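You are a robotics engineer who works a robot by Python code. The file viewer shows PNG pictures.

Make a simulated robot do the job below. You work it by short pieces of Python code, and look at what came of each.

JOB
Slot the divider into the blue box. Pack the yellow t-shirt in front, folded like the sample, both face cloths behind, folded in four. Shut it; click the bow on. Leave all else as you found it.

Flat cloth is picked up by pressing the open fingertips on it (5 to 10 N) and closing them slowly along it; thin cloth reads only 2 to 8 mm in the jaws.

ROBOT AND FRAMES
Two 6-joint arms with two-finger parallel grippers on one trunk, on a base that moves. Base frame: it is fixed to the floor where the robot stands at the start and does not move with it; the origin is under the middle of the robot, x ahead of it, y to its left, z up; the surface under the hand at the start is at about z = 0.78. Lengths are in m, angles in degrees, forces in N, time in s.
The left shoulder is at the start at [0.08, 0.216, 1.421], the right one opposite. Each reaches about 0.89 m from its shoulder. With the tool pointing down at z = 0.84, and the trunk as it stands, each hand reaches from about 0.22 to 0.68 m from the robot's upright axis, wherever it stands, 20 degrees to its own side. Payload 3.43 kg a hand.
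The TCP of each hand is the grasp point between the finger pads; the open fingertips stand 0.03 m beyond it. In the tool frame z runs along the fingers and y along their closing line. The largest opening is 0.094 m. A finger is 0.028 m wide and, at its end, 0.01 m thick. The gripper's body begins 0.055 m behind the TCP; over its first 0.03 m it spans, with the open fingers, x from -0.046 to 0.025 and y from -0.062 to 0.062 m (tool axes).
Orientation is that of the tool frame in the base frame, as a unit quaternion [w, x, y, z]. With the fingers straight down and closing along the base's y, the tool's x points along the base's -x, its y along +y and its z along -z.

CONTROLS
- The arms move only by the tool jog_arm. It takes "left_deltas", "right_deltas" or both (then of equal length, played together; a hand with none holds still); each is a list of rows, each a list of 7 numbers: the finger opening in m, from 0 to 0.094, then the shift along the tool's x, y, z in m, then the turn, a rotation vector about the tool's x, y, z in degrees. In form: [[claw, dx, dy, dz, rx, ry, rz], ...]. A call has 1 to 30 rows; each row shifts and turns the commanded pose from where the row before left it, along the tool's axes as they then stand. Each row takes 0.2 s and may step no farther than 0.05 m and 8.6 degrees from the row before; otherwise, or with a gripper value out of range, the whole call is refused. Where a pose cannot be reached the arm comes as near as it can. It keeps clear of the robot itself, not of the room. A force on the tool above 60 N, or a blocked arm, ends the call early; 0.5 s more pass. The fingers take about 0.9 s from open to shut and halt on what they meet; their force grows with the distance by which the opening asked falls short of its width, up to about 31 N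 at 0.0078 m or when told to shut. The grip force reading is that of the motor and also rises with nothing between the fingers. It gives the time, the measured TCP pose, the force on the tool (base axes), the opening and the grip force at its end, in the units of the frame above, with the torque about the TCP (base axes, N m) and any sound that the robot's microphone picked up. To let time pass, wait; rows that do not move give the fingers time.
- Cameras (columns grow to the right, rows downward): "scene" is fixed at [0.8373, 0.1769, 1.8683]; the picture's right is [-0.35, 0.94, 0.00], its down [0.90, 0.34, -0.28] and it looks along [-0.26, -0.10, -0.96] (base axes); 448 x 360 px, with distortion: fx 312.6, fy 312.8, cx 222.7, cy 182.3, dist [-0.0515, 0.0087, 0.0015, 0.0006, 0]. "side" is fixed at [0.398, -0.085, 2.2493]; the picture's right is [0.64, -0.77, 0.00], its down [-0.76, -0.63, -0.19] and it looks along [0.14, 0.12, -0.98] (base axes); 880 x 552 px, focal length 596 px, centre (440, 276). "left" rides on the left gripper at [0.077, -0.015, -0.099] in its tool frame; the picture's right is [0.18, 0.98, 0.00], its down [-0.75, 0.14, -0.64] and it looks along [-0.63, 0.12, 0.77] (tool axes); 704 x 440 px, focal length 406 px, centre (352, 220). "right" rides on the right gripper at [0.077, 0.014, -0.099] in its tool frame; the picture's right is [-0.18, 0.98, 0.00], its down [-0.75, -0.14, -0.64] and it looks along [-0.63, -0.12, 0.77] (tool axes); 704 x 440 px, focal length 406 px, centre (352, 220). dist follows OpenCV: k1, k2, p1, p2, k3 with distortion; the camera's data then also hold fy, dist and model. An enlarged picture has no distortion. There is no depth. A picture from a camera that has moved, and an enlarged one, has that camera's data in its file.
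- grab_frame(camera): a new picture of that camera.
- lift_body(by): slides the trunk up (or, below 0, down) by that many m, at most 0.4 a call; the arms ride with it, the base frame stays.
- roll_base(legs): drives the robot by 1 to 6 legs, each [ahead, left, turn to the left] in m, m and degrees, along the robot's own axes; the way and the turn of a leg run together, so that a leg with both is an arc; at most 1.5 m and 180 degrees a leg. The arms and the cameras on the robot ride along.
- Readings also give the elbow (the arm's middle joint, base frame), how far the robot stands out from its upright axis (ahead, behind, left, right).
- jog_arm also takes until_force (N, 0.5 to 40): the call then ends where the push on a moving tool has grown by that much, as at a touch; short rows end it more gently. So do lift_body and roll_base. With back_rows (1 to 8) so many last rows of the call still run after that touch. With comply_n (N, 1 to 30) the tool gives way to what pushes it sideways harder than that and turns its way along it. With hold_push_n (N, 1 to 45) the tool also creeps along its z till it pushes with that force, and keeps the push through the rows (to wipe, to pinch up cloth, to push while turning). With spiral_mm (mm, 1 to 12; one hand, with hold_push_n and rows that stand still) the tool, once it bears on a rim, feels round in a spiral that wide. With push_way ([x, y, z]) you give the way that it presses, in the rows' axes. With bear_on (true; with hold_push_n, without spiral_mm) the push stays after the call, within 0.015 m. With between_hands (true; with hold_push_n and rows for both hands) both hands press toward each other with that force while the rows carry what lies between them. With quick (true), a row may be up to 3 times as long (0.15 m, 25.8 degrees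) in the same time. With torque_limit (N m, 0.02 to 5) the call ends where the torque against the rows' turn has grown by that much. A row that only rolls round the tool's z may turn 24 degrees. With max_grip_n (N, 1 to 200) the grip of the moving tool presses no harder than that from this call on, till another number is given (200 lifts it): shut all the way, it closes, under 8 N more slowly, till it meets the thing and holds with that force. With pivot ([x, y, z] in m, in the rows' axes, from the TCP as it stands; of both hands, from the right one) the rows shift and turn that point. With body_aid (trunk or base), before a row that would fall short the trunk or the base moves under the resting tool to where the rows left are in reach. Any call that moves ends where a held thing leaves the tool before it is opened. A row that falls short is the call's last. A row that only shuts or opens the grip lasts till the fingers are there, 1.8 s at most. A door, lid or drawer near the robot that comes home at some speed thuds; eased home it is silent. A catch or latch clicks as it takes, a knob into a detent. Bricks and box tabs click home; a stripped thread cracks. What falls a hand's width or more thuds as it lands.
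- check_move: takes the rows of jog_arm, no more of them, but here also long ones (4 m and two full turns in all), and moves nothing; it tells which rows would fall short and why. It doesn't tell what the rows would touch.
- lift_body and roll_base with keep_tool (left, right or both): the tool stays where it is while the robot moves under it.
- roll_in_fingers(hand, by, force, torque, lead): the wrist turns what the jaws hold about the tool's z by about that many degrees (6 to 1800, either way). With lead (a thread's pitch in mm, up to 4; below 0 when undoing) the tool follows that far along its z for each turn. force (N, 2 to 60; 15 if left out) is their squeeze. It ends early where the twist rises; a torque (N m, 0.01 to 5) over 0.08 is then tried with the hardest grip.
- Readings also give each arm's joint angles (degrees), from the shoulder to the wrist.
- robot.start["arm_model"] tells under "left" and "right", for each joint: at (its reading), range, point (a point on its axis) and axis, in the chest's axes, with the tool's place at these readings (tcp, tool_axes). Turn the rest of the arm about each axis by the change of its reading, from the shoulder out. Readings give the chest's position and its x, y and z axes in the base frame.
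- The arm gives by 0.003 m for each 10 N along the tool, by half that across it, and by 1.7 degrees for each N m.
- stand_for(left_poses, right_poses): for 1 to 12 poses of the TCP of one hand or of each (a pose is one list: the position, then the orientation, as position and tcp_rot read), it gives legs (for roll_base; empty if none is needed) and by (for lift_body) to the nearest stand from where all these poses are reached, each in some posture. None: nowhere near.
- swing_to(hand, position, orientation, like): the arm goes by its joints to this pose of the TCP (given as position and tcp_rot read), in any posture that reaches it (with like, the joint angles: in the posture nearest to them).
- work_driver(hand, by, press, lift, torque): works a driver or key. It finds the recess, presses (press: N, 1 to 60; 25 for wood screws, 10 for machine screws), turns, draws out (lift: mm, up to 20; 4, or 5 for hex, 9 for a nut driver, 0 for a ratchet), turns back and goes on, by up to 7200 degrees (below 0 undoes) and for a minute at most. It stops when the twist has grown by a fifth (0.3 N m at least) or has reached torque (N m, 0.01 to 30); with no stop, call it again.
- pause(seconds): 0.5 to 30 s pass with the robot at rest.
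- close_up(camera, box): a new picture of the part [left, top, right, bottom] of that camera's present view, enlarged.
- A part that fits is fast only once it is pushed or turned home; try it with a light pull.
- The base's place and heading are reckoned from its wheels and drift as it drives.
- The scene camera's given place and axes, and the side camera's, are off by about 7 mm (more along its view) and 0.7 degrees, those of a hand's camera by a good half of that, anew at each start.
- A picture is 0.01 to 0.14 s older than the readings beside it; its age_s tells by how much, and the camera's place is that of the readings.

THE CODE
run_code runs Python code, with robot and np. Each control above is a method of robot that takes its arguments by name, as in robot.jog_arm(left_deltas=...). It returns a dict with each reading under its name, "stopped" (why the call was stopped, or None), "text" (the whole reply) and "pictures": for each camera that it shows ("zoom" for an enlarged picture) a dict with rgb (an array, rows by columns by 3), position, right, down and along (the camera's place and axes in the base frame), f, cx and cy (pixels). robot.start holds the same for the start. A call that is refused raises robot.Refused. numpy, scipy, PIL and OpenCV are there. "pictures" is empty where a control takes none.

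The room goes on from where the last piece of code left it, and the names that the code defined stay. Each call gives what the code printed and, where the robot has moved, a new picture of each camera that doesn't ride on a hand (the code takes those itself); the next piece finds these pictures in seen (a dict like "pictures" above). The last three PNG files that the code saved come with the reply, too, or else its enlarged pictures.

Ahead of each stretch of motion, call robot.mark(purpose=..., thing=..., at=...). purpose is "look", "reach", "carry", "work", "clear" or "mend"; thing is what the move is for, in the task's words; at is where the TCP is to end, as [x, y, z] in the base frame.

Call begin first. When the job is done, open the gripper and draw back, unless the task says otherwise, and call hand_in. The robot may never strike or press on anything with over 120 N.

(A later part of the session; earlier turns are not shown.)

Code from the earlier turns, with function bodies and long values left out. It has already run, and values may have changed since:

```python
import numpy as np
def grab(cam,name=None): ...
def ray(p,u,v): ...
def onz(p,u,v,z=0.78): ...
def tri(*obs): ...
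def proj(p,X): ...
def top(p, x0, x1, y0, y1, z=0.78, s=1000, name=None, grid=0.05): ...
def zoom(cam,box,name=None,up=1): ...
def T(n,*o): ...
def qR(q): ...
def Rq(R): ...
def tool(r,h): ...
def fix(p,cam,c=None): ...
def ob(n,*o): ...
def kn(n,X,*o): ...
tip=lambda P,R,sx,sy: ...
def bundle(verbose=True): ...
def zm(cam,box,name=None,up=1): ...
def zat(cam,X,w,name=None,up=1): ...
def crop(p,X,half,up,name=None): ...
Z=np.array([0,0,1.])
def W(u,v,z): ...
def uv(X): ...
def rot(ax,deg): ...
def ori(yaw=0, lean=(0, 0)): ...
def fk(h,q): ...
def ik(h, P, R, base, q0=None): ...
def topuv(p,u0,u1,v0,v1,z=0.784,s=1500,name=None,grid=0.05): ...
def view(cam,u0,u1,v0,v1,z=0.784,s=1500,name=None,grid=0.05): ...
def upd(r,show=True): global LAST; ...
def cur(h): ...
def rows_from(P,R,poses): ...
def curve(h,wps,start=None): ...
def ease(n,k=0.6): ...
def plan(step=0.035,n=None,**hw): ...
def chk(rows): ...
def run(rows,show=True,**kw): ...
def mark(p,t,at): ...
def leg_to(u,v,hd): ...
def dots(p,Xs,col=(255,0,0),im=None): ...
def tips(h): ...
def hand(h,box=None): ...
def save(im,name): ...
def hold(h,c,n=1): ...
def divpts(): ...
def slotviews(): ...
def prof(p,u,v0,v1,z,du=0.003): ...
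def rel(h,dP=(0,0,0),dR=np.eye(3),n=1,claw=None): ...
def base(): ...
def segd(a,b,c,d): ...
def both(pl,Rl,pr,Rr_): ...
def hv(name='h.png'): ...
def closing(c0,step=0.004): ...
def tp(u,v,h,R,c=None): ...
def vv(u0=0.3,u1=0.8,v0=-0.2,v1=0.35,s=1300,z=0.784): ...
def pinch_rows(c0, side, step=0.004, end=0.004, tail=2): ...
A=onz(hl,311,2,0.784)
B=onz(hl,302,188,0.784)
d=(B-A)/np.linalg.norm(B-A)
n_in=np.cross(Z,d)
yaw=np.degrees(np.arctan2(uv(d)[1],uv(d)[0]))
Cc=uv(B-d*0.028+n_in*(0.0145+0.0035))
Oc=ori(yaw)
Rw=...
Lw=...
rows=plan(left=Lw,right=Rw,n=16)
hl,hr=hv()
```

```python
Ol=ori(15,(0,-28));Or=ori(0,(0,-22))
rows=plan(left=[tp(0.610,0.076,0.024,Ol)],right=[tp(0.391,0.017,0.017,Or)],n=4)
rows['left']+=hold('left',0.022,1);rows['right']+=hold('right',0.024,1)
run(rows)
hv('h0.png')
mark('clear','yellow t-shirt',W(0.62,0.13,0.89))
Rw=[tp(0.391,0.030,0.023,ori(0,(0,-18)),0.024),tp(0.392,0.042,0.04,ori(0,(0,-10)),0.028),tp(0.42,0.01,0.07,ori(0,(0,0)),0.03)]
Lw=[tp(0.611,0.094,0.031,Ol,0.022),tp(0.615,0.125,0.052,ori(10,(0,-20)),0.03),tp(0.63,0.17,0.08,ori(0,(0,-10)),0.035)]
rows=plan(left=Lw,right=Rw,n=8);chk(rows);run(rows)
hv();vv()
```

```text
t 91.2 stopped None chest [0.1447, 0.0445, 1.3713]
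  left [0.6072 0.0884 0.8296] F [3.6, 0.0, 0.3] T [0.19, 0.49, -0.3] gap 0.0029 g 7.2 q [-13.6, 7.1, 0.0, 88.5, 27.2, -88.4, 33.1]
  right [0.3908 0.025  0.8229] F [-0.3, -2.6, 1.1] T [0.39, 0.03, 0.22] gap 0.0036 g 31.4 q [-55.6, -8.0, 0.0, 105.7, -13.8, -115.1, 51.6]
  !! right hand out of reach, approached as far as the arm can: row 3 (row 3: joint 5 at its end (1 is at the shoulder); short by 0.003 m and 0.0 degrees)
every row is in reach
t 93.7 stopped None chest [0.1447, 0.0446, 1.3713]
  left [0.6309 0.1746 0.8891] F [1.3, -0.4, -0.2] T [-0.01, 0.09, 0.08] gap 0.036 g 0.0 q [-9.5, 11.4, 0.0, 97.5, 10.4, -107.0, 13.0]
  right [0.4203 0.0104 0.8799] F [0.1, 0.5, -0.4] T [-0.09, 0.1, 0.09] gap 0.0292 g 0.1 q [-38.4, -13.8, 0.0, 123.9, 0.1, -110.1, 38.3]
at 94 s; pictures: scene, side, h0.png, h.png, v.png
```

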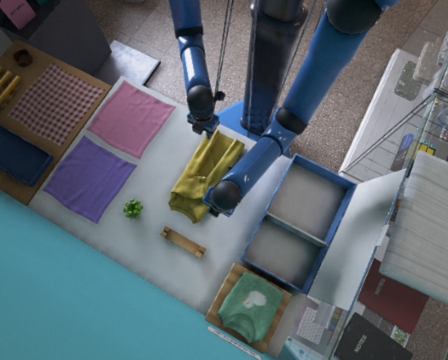

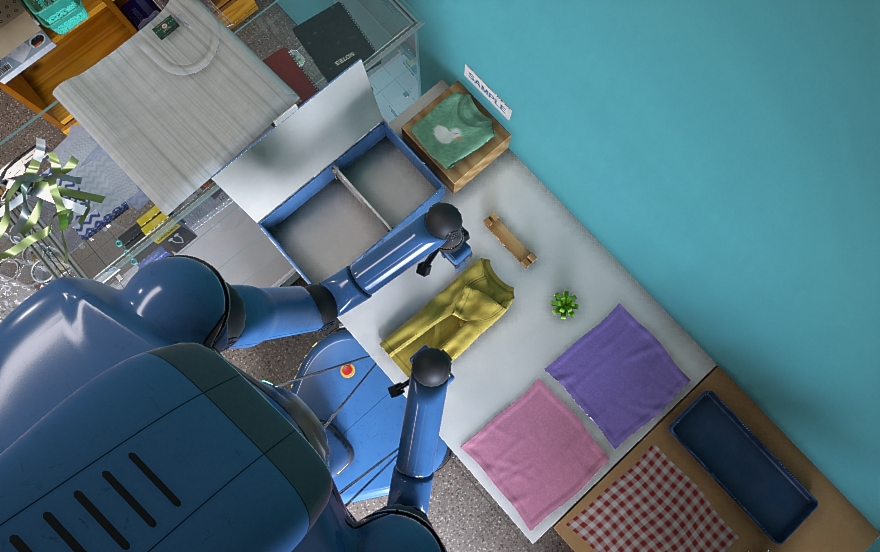

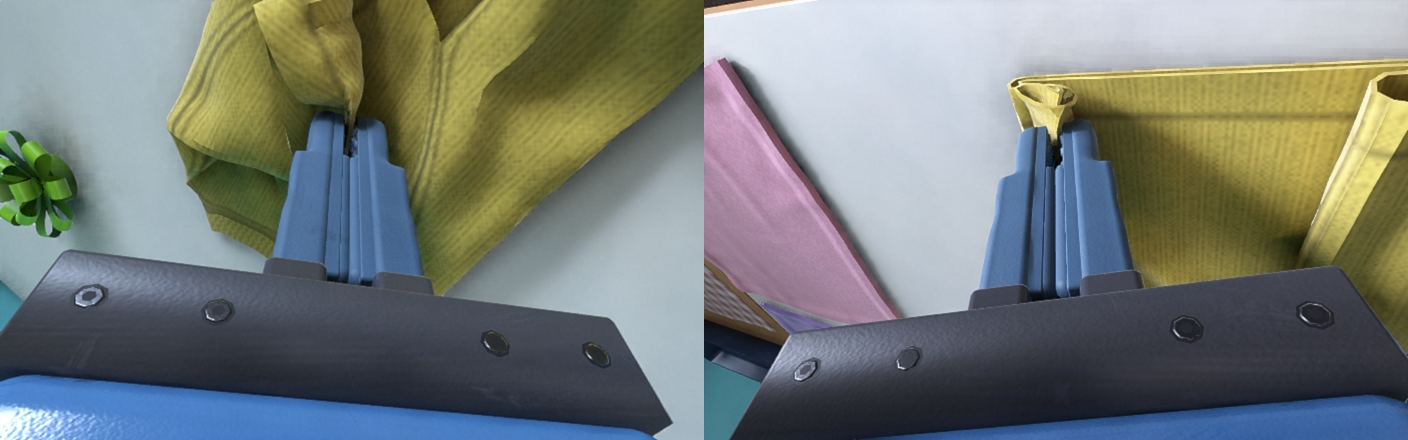

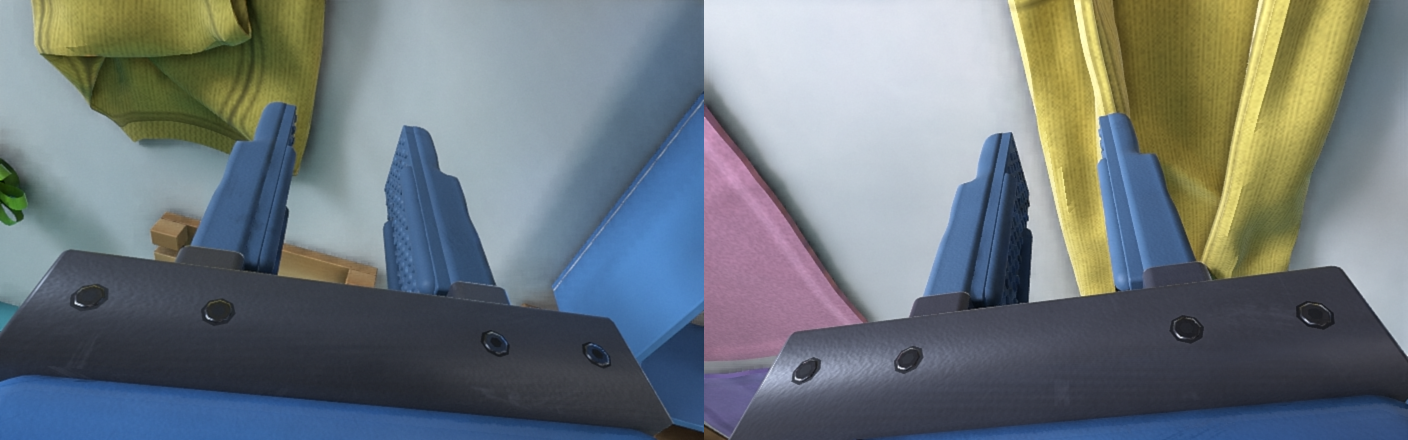

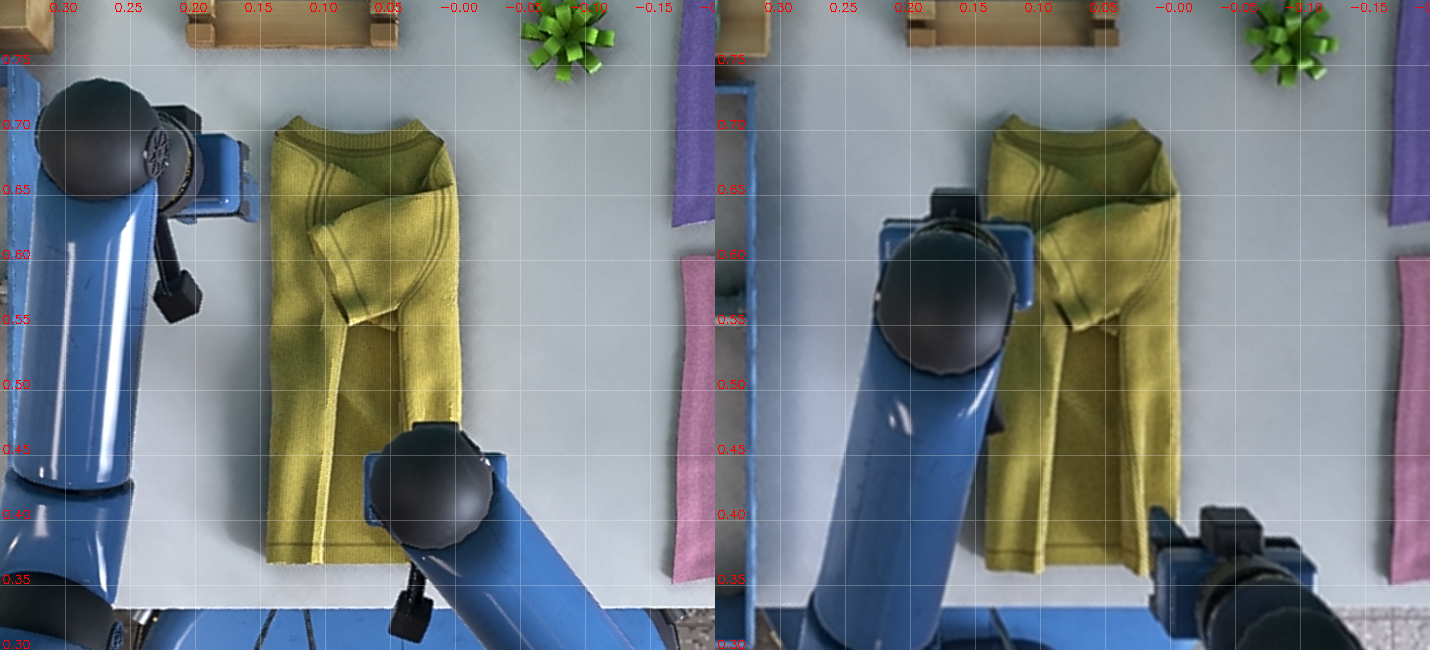

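```python
save(np.hstack([view('side',0.33,0.74,-0.05,0.19,s=2400),view('scene',0.33,0.74,-0.05,0.19,s=2400)]),'v.png')
def test(Lw,Rw,**k):
    rows=plan(left=Lw,right=Rw,**k);o=robot.check_move(**{h+'_deltas':r[:30] for h,r in rows.items()});return o['text'][:420]
for sp,ln in ((0.112,0),(0.104,3),(0.104,6)):
    print(sp,ln,test([tp(0.66,0.19,0.07,ori(-80)),tp(0.68,0.07+sp/2,0.005,ori(-90,(0,-ln)))],[tp(0.62,-0.04,0.07,ori(80)),tp(0.68,0.07-sp/2,0.005,ori(90,(0,ln)))]))
    print('   near',test([tp(0.5,0.19,0.07,ori(-80)),tp(0.38,0.07+sp/2,0.015,ori(-90,(15,-ln)))],[tp(0.42,-0.04,0.07,ori(80)),tp(0.38,0.07-sp/2,0.015,ori(90,(15,ln)))]))
    print('   near0',test([tp(0.5,0.19,0.07,ori(-80)),tp(0.407,0.07+sp/2,0.01,ori(-90,(0,-ln)))],[tp(0.42,-0.04,0.07,ori(80)),tp(0.407,0.07-sp/2,0.01,ori(90,(0,ln)))]))
```

```text
0.112 0 every row is in reach
   near every row is in reach
   near0 every row is in reach
0.104 3 every row is in reach
   near every row is in reach
   near0 every row is in reach
0.104 6 every row is in reach
   near every row is in reach
   near0 every row is in reach
at 94 s; pictures: scene, side, v.png
```

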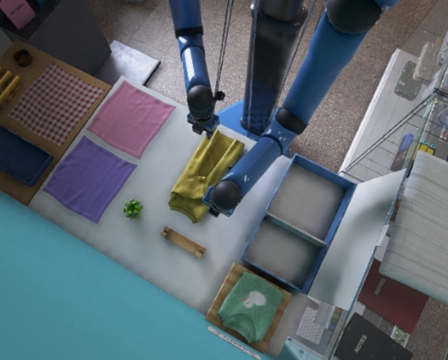

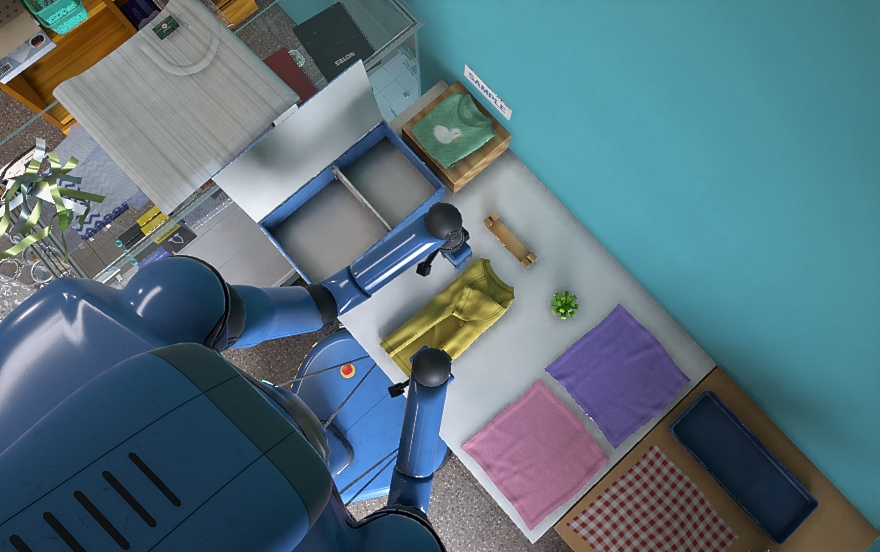

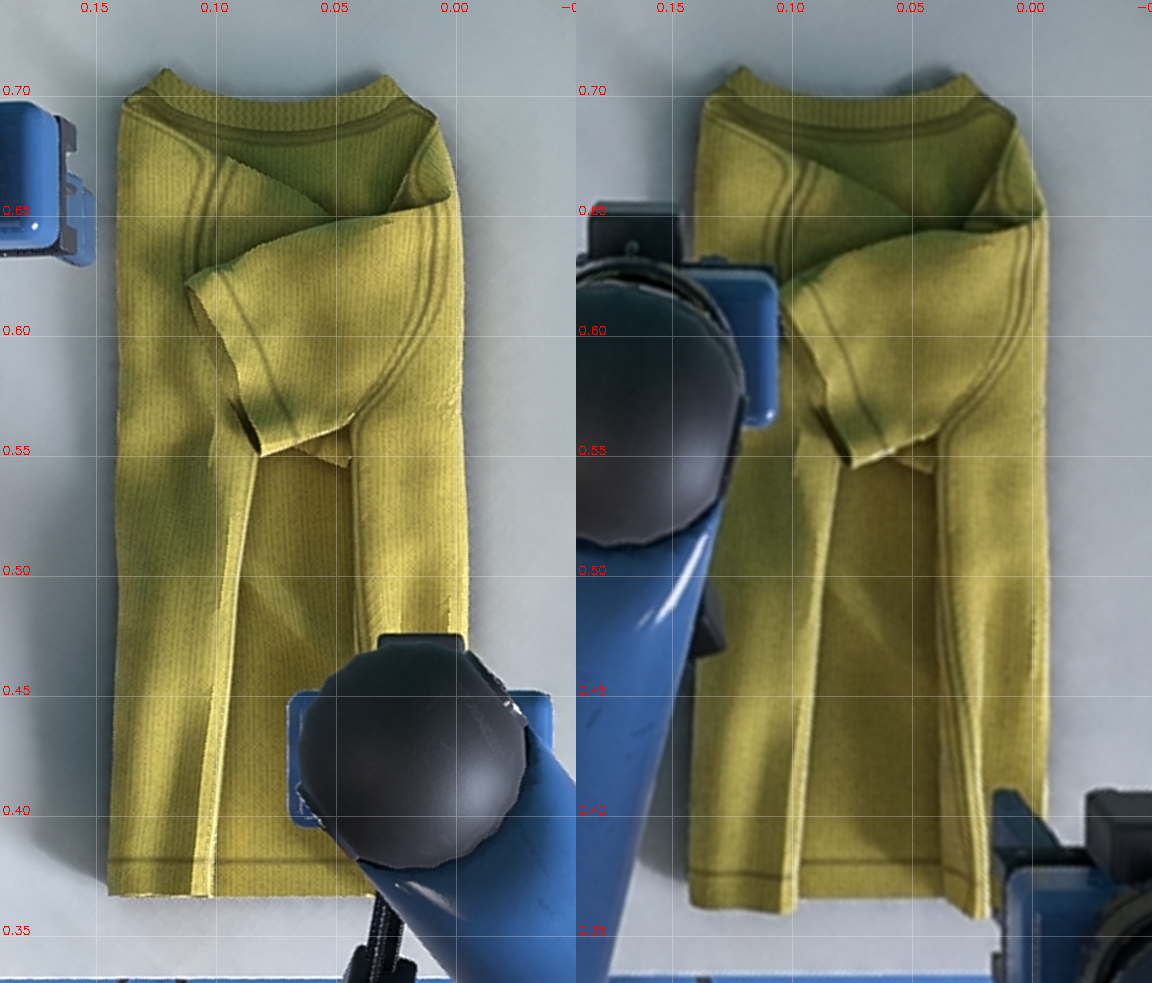

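```python
for sp,ln in ((0.10,0),(0.09,0),(0.08,0),(0.06,0),(0.03,0),(0.09,3),(0.08,3)):
    print(sp,ln,test([tp(0.66,0.19,0.07,ori(-80)),tp(0.68,0.07+sp/2,0.005,ori(-90,(0,-ln)))],[tp(0.62,-0.04,0.07,ori(80)),tp(0.68,0.07-sp/2,0.005,ori(90,(0,ln)))])[:300])
```

```text
0.1 0 every row is in reach
0.09 0 every row is in reach
0.08 0 every row is in reach
0.06 0 left hand would fall short: row 17 (row 17: the arm would meet the other arm; short by 0.018 m and 1.0 degrees; another posture of the arm reaches the last pose; with body_aid the robot looks for a place from which the rows are in reach)
right hand would fall short: row 17 (row 17: the arm would mee
0.03 0 left hand would fall short: row 16, 17 (row 16: the arm would meet the other arm; short by 0.015 m and 1.0 degrees; another posture of the arm reaches the last pose; with body_aid the robot looks for a place from which the rows are in reach)
right hand would fall short: row 16, 17 (row 16: the arm w
0.09 3 every row is in reach
0.08 3 every row is in reach
at 94 s; pictures: scene, side
```

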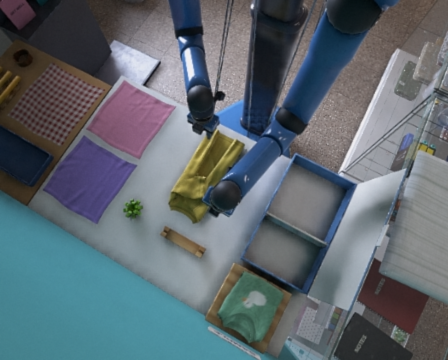

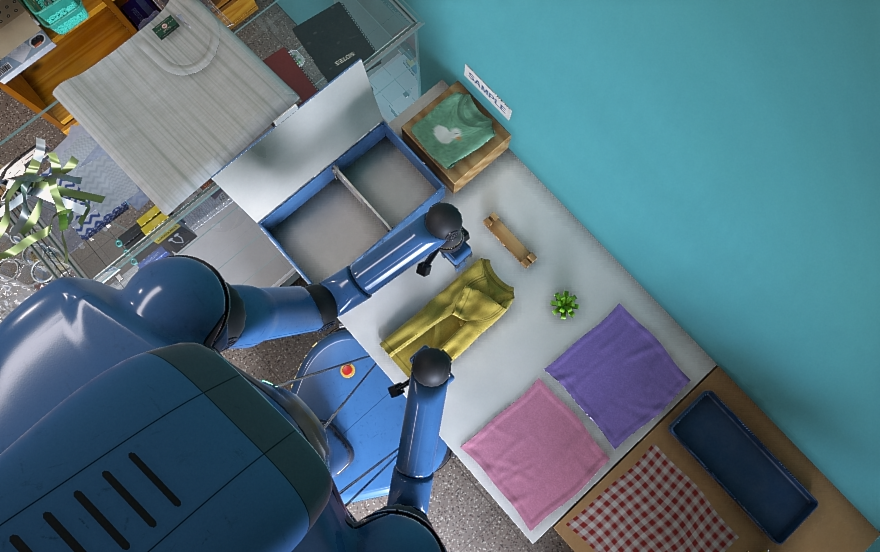

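```python
OL=ori(-90,(-2,-3));OR=ori(90,(-2,3))
Lw=[tp(0.665,0.15,0.065,ori(-60,(0,-5)),0.033),tp(0.681,0.123,0.035,OL,0.033),tp(0.681,0.121,0.016,OL,0.033)]
Rw=[tp(0.56,-0.02,0.08,ori(55),0.033),tp(0.675,0.018,0.045,OR,0.033),tp(0.677,0.021,0.02,OR,0.033)]
rows=plan(left=Lw,right=Rw,step=0.035);chk(rows)
mark('reach','yellow t-shirt',tp(0.681,0.121,0.004,OL)[0])
run(rows)
hl,hr=hv();
```

```text
every row is in reach
t 97.3 stopped None chest [0.145, 0.0445, 1.3713]
  left [0.6818 0.1216 0.826 ] F [1.3, 1.0, 0.6] T [-0.11, 0.22, 0.1] gap 0.0331 g 0.1 q [-17.3, 23.2, 0.0, 69.5, 3.4, -94.1, -72.6]
  right [0.6786 0.0194 0.8295] F [0.4, -0.9, 1.5] T [0.06, 0.17, 0.07] gap 0.032 g 0.0 q [-18.9, 23.2, 0.0, 70.1, 3.4, -94.3, -70.8]
at 97 s; pictures: scene, side, h.png
```

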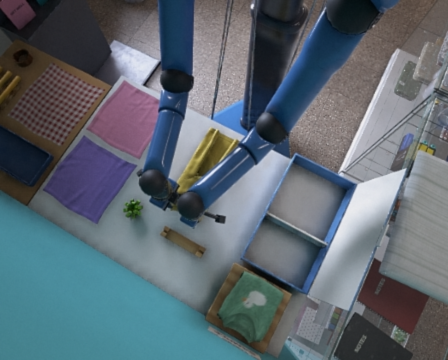

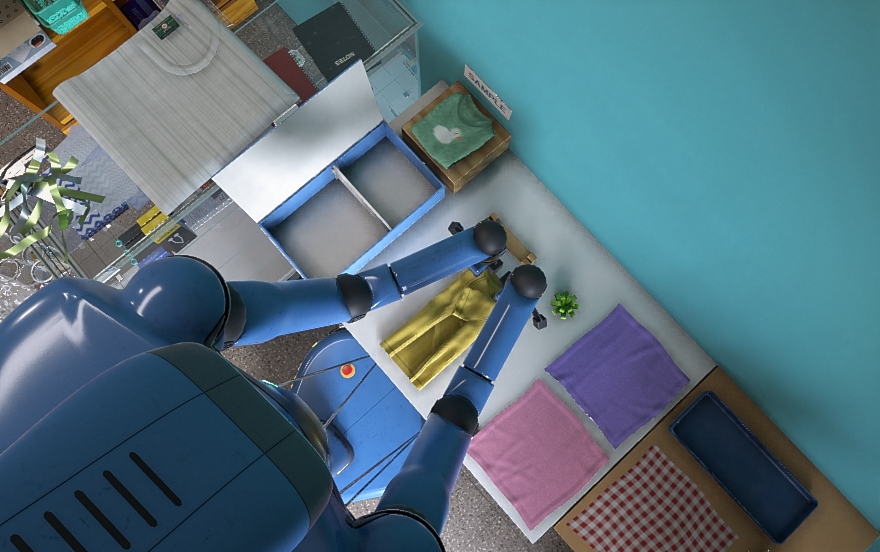

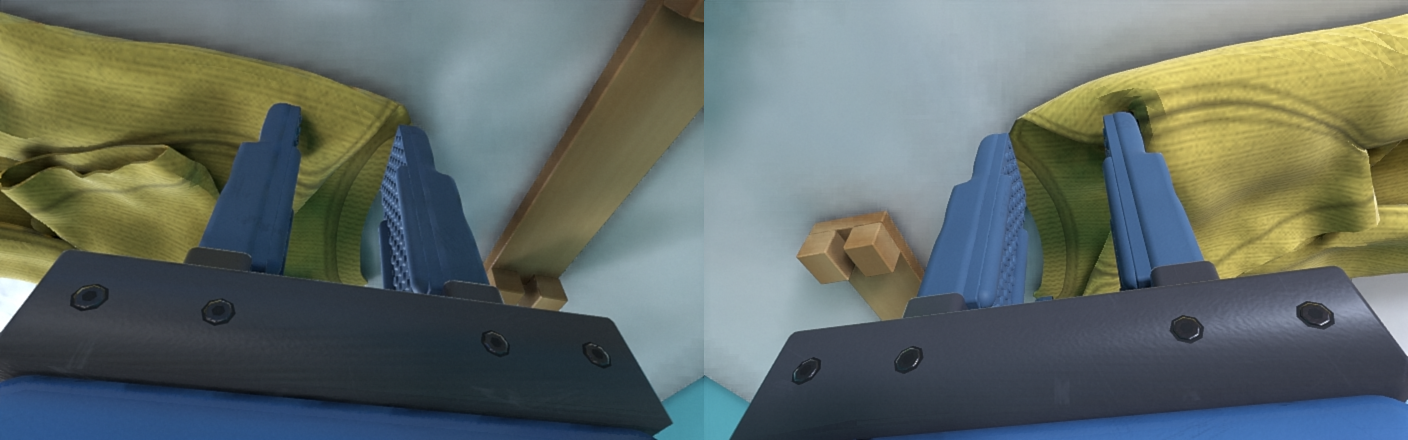

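```python
a=[[0.033,0,-0.003,0.007,0,0,0]]+hold('left',0.033,4)+pinch_rows(0.033,-0.45,step=0.0039,tail=2)
b=[[0.033,0,0.004,0.009,0,0,0]]+hold('right',0.033,4)+pinch_rows(0.033,0.45,step=0.0039,tail=2)
mark('work','yellow t-shirt',tp(0.675,0.121,0.004,OL)[0])
run({'left':a,'right':b},hold_push_n=9)
hl,hr=hv();vv(0.3,0.8,-0.1,0.25,1500)
```

```text
t 101.3 stopped None chest [0.143, 0.0448, 1.3713]
  left [0.6716 0.1212 0.8147] F [2.4, 0.0, 7.7] T [0.24, 0.11, -0.05] gap 0.0029 g 31.4 q [-17.7, 21.4, 0.0, 70.0, 3.4, -92.3, -72.4]
  right [0.6677 0.0208 0.8137] F [2.0, -0.6, 9.8] T [0.1, 0.35, 0.0] gap 0.0 g 24.0 q [-19.5, 21.8, 0.0, 69.3, 3.4, -92.0, -70.3]
at 101 s; pictures: scene, side, h.png, v.png
```

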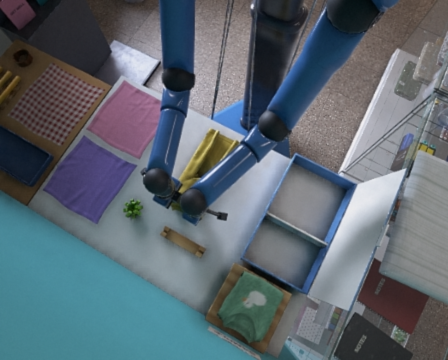

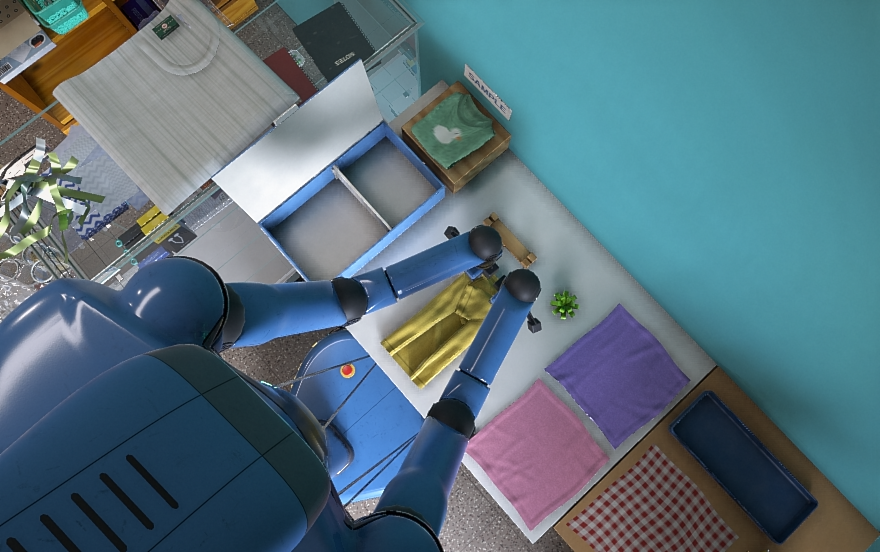

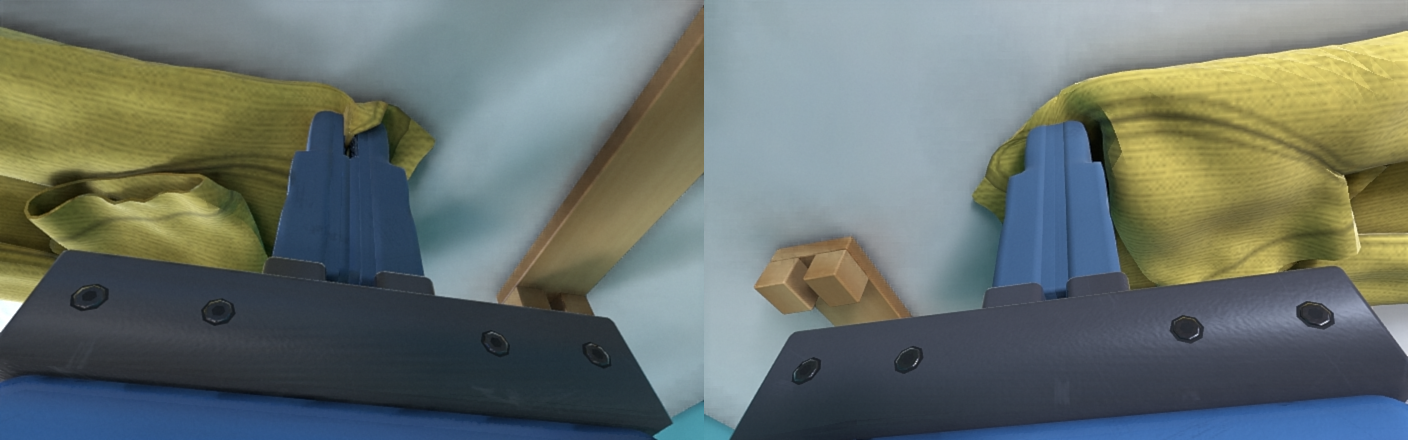

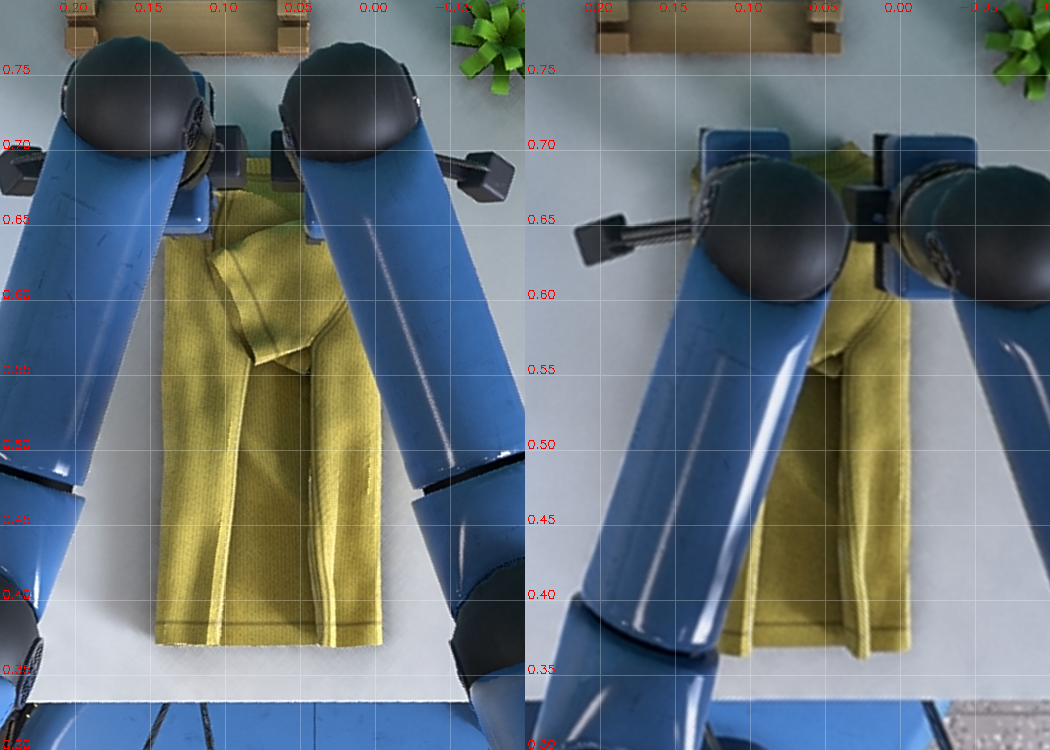

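```python
k1=hand('left',[230,60,470,210]);k2=hand('right',[230,60,470,210]);save(np.hstack([k1['rgb'],k2['rgb']]),'k.png')
X=W(0.68,0.07,0.79);k3=zat('scene',X,75,up=2);save(k3['rgb'],'k3.png')
```

```text
at 101 s; pictures: k.png, k3.png
```

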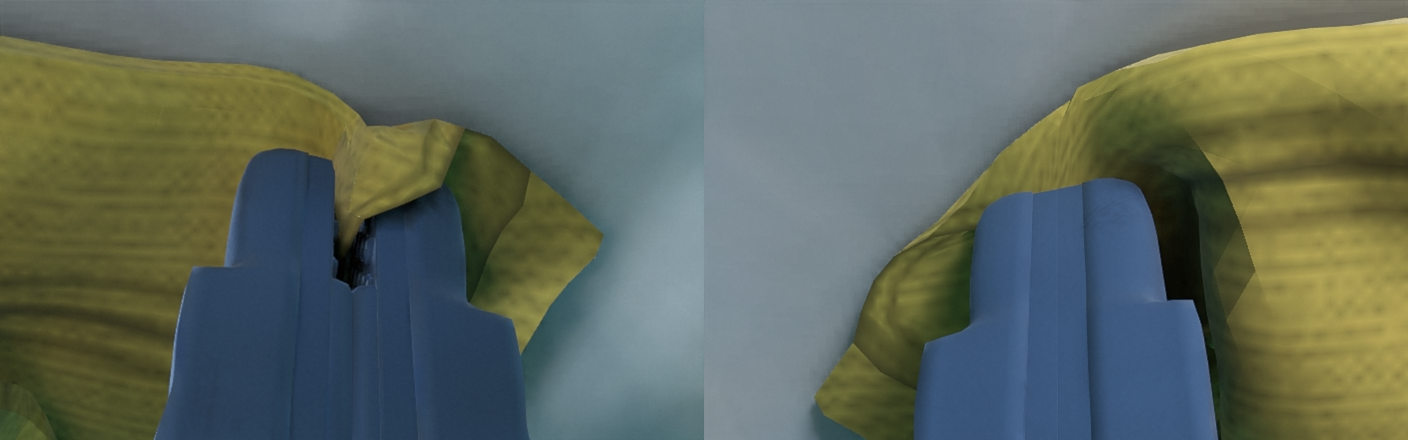

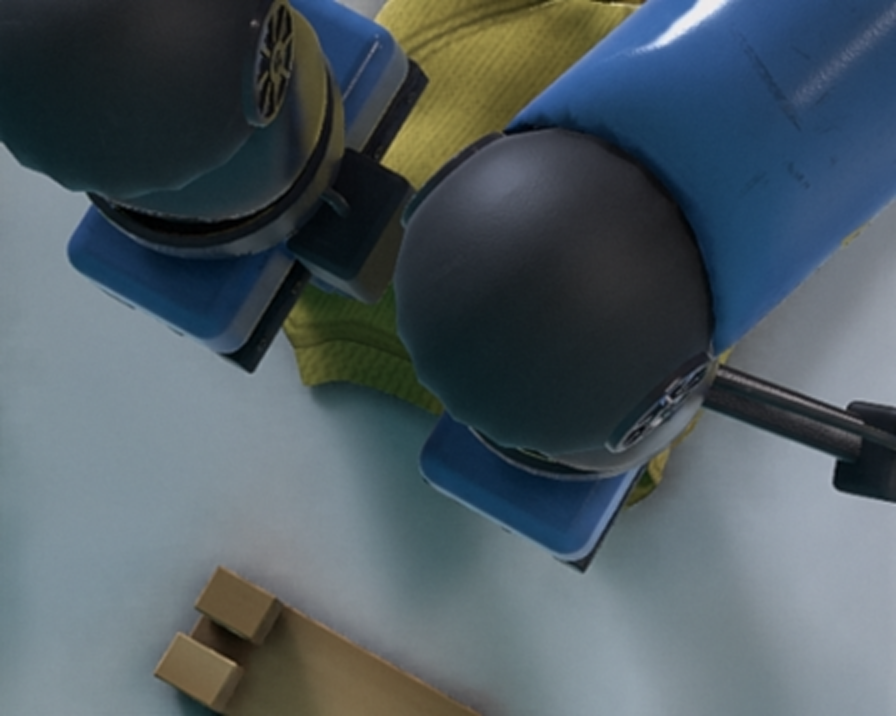

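```python
Pl,Rl_=cur('left');tl=uv(Pl+0.03*Rl_[:,2]);print(tl)
OL2=ori(-90,(0,-10));OR2=ori(90,(0,0))
Lw=[tp(tl[0],tl[1],0.009,ori(-90,(0,-7))),tp(tl[0],tl[1],0.01,OL2)]
Rw=[tp(0.668,0.021,0.018,ori(90,(0,2)),0.0),tp(0.677,0.034,0.018,OR2,0.03)]
rows=plan(left=Lw,right=Rw,n=5);rows['left']+=hold('left',0,1);rows['right']+=hold('right',0.03,1);chk(rows)
mark('mend','yellow t-shirt',tp(0.677,0.034,0.003,OR2)[0])
run(rows)
hl,hr=hv();save(dots(hr,[x*[1,1,0]+[0,0,0.783] for x in tips('right')]),'r.png')
```

```text
[0.6707 0.1196 0.7848]
every row is in reach
t 103.3 stopped None chest [0.1444, 0.0446, 1.3713]
  left [0.6702 0.125  0.8164] F [1.4, -0.3, 4.2] T [0.17, 0.14, -0.11] gap 0.0029 g 30.8 q [-14.7, 18.7, 0.0, 74.1, 9.7, -90.5, -74.9]
  right [0.6758 0.0338 0.8226] F [0.6, -1.4, -0.2] T [0.13, 0.18, 0.14] gap 0.0299 g 0.1 q [-22.0, 23.3, 0.0, 68.8, -0.1, -92.2, -68.3]
at 103 s; pictures: scene, side, h.png, r.png
```

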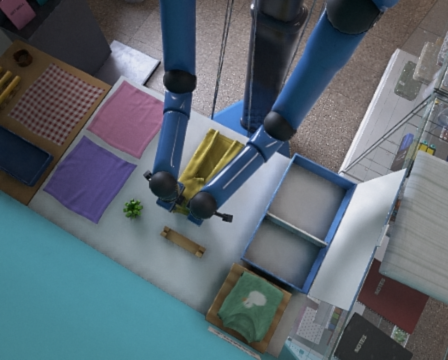

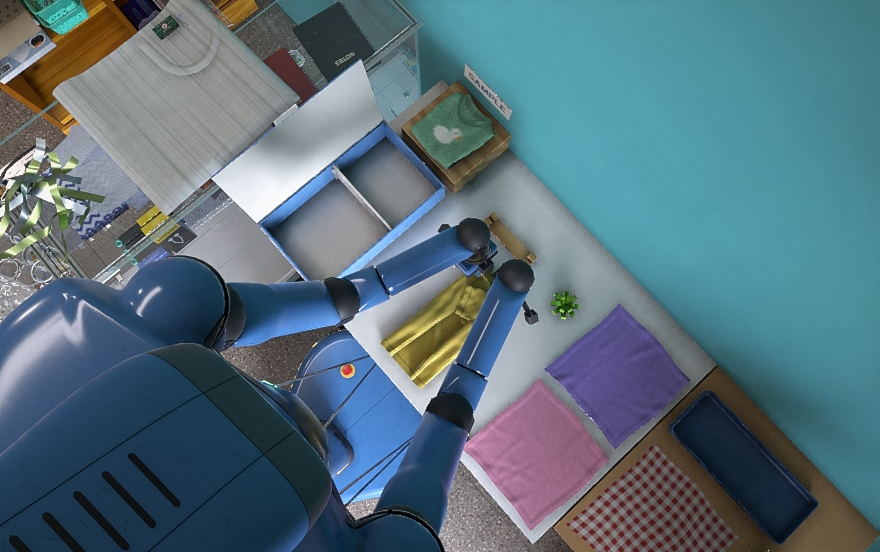

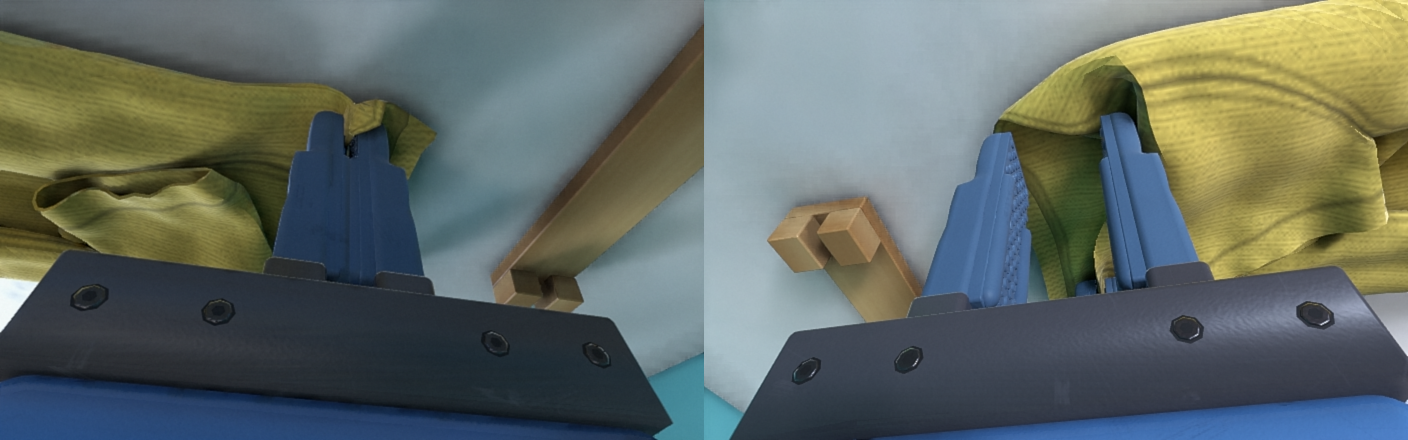

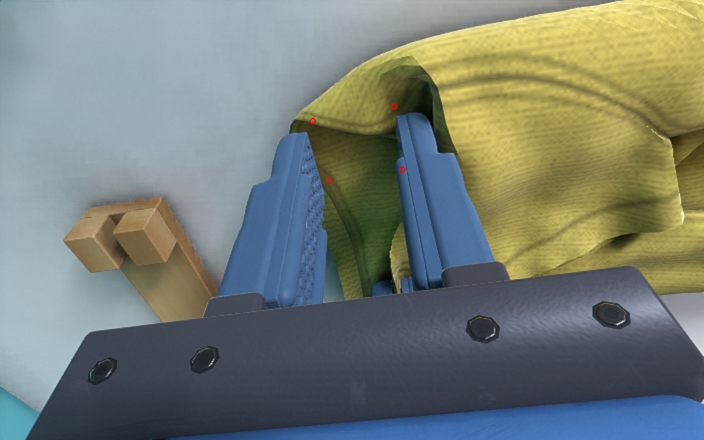

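```python
OR3=ori(90,(-4,0))
rows=plan(right=[tp(0.6765,0.037,0.0085,OR3)],n=2);chk(rows)
rows['right']+=hold('right',0.03,4)
run(rows,hold_push_n=10)
hv('h0.png')
run({'right':pinch_rows(0.03,0.3,step=0.0034,tail=2)},hold_push_n=10)
hl,hr=hv();
```

```text
every row is in reach
t 104.7 stopped None chest [0.1431, 0.0444, 1.3713]
  left [0.6694 0.1247 0.8166] F [1.0, -0.2, 2.7] T [0.11, -0.02, -0.19] gap 0.0029 g 31.0 q [-14.7, 18.7, 0.0, 74.1, 9.7, -90.4, -74.9]
  right [0.6793 0.0364 0.8132] F [-0.8, -2.4, 10.0] T [0.06, -0.13, 0.13] gap 0.0299 g 0.1 q [-21.4, 26.7, 0.0, 61.6, 1.7, -91.4, -68.3]
t 111.9 stopped None chest [0.1434, 0.0448, 1.3713]
  left [0.6696 0.125  0.8165] F [0.8, -0.6, 2.8] T [0.09, 0.0, -0.18] gap 0.0029 g 30.8 q [-14.7, 18.7, 0.0, 74.1, 9.7, -90.4, -74.9]
  right [0.676  0.0374 0.8131] F [2.2, -0.1, 9.7] T [0.14, 0.21, 0.02] gap 0.004 g 7.0 q [-21.7, 26.4, 0.0, 62.0, 1.5, -92.0, -68.1]
at 112 s; pictures: scene, side, h0.png, h.png
```

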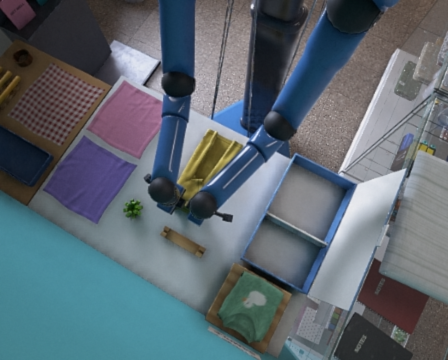

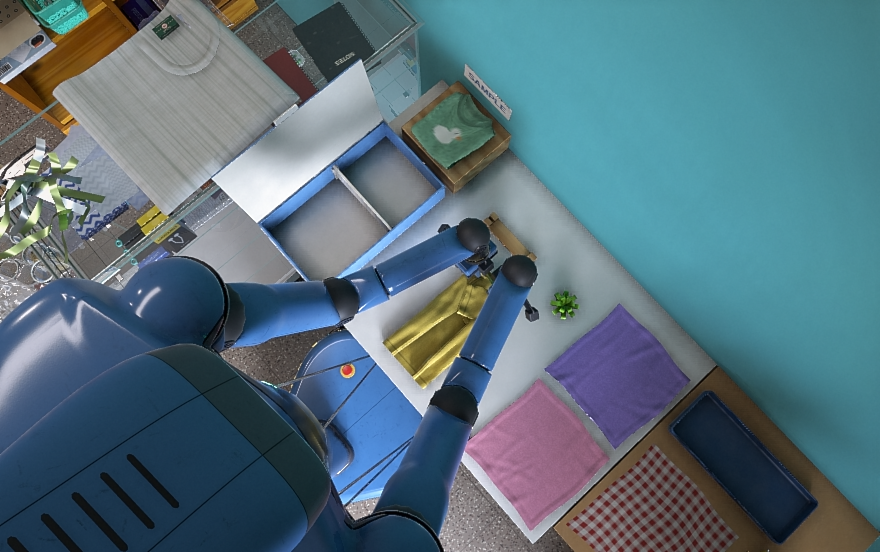

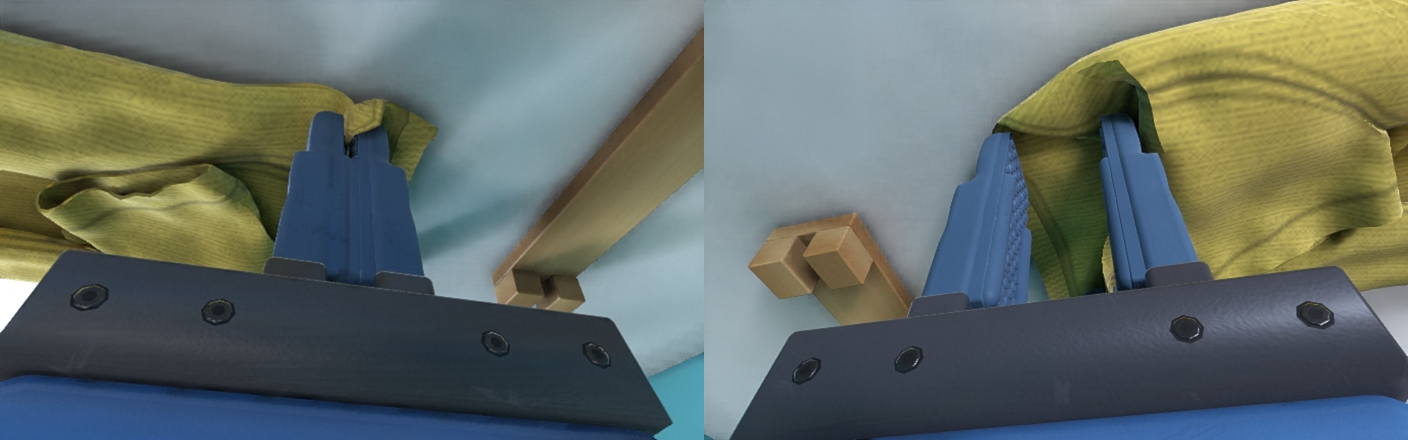

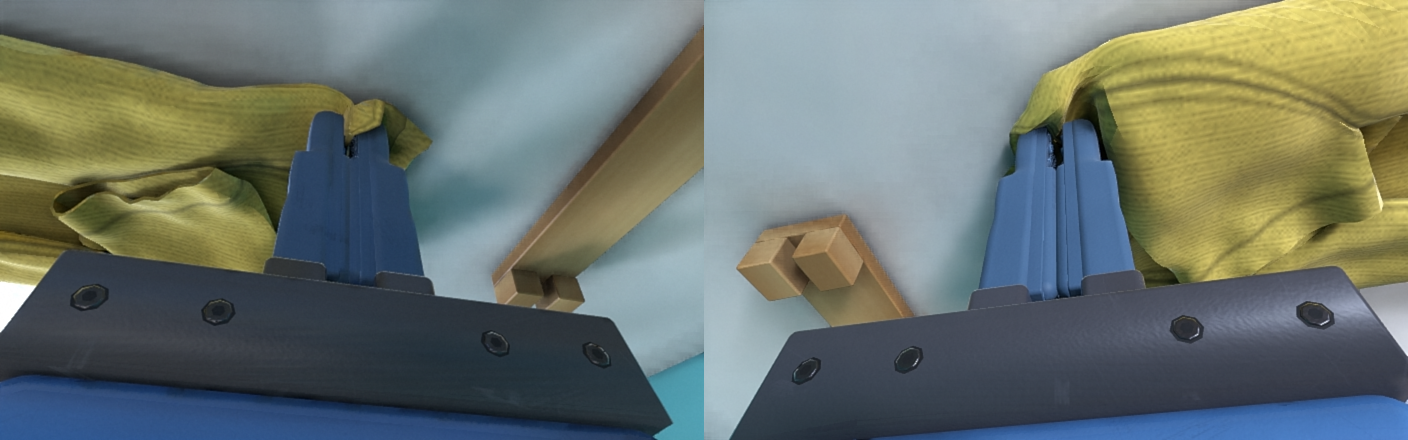

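```python
def tipuv(h): P,R=cur(h);return uv(P+0.03*R[:,2])
tl,tr=tipuv('left'),tipuv('right');print(tl,tr)
prof_=[(0.03,0.035,2),(0.2,0.072,8),(0.52,0.092,18),(0.83,0.068,26),(1.0,0.028,30)]
Lw=[tp(tl[0]+(0.411-tl[0])*f,tl[1]+0.001,h,ori(-90,(a,-9))) for f,h,a in prof_]
Rw=[tp(tr[0]+(0.405-tr[0])*f,tr[1]-0.002,h,ori(90,(a,3))) for f,h,a in prof_]
rows=plan(left=Lw,right=Rw,n=22);o=chk(rows)
if 'every row' in o['text']:
    mark('work','yellow t-shirt',Lw[-1][0])
    run(rows)
    hl,hr=hv();vv(0.3,0.7,-0.1,0.25,1800)
```

```text
[0.6695 0.1198 0.787 ] [0.674  0.0374 0.7832]
right hand would fall short: row 20, 21, 22 (row 20: the arm would meet the robot's body; short by 0.006 m and 0.0 degrees; no clear posture reaches the last pose from here; it does with the base 0.0 m ahead and 0.1 to the left; it does with the tool turned by [2.0, 15.0, 1.0] degrees about the base axes; with body_aid the robot looks for a place from which the rows are in reach)
at 112 s; pictures: scene, side
```

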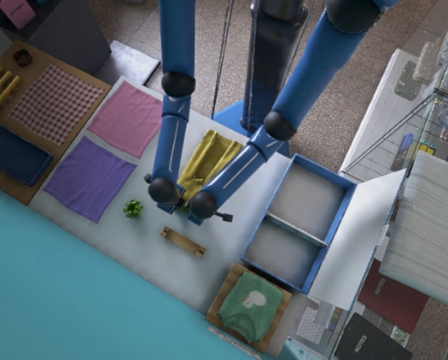

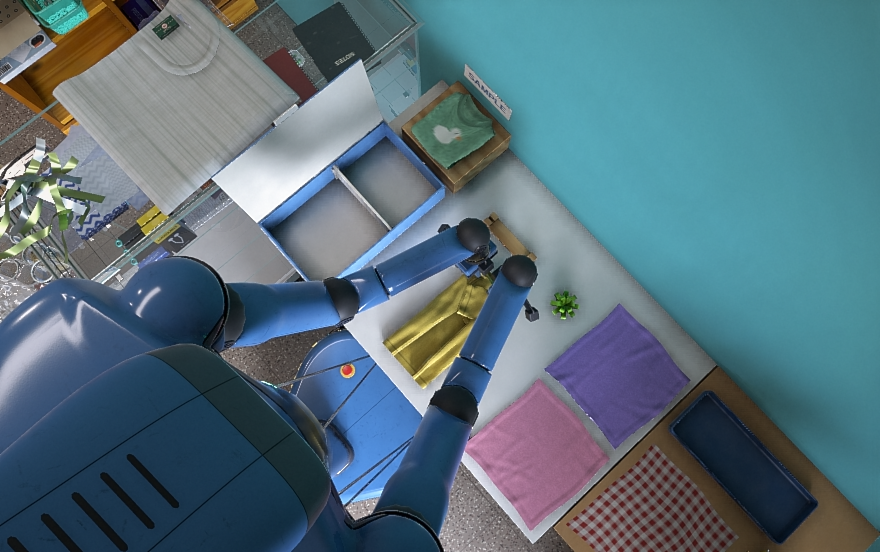

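```python
dU=0.027
prof_=[(0.03,0.036,2),(0.2,0.072,8),(0.52,0.092,16),(0.83,0.068,23),(1.0,0.028,26)]
Lw=[tp(tl[0]+dU,tl[1]+0.001,0.013,ori(-90,(0,-9)))]+[tp(tl[0]+dU+(0.411-tl[0])*f,tl[1]+0.001,h,ori(-90,(a,-9))) for f,h,a in prof_]
Rw=[tp(tr[0]+dU,tr[1]-0.002,0.011,ori(90,(-2,2)))]+[tp(tr[0]+dU+(0.405-tr[0])*f,tr[1]-0.002,h,ori(90,(a,3))) for f,h,a in prof_]
rows=plan(left=Lw,right=Rw,n=25);o=chk(rows)
if 'every row' in o['text']:
    mark('work','yellow t-shirt',Lw[-1][0])
    run(rows)
    hl,hr=hv();vv(0.3,0.7,-0.1,0.25,1800)
```

```text
every row is in reach
t 117.4 stopped None chest [0.1446, 0.0445, 1.3713]
  left [0.4254 0.1261 0.834 ] F [3.6, -0.3, 1.5] T [0.05, 0.62, 0.12] gap 0.0029 g 30.8 q [-45.7, -29.6, 0.0, 122.4, -12.8, -68.7, -42.2]
  right [0.4171 0.0325 0.8297] F [1.9, -0.4, 0.6] T [0.05, 0.39, 0.08] gap 0.0029 g 3.5 q [-57.1, -24.0, 0.0, 118.6, -20.0, -78.1, -31.8]
at 117 s; pictures: scene, side, h.png, v.png
```

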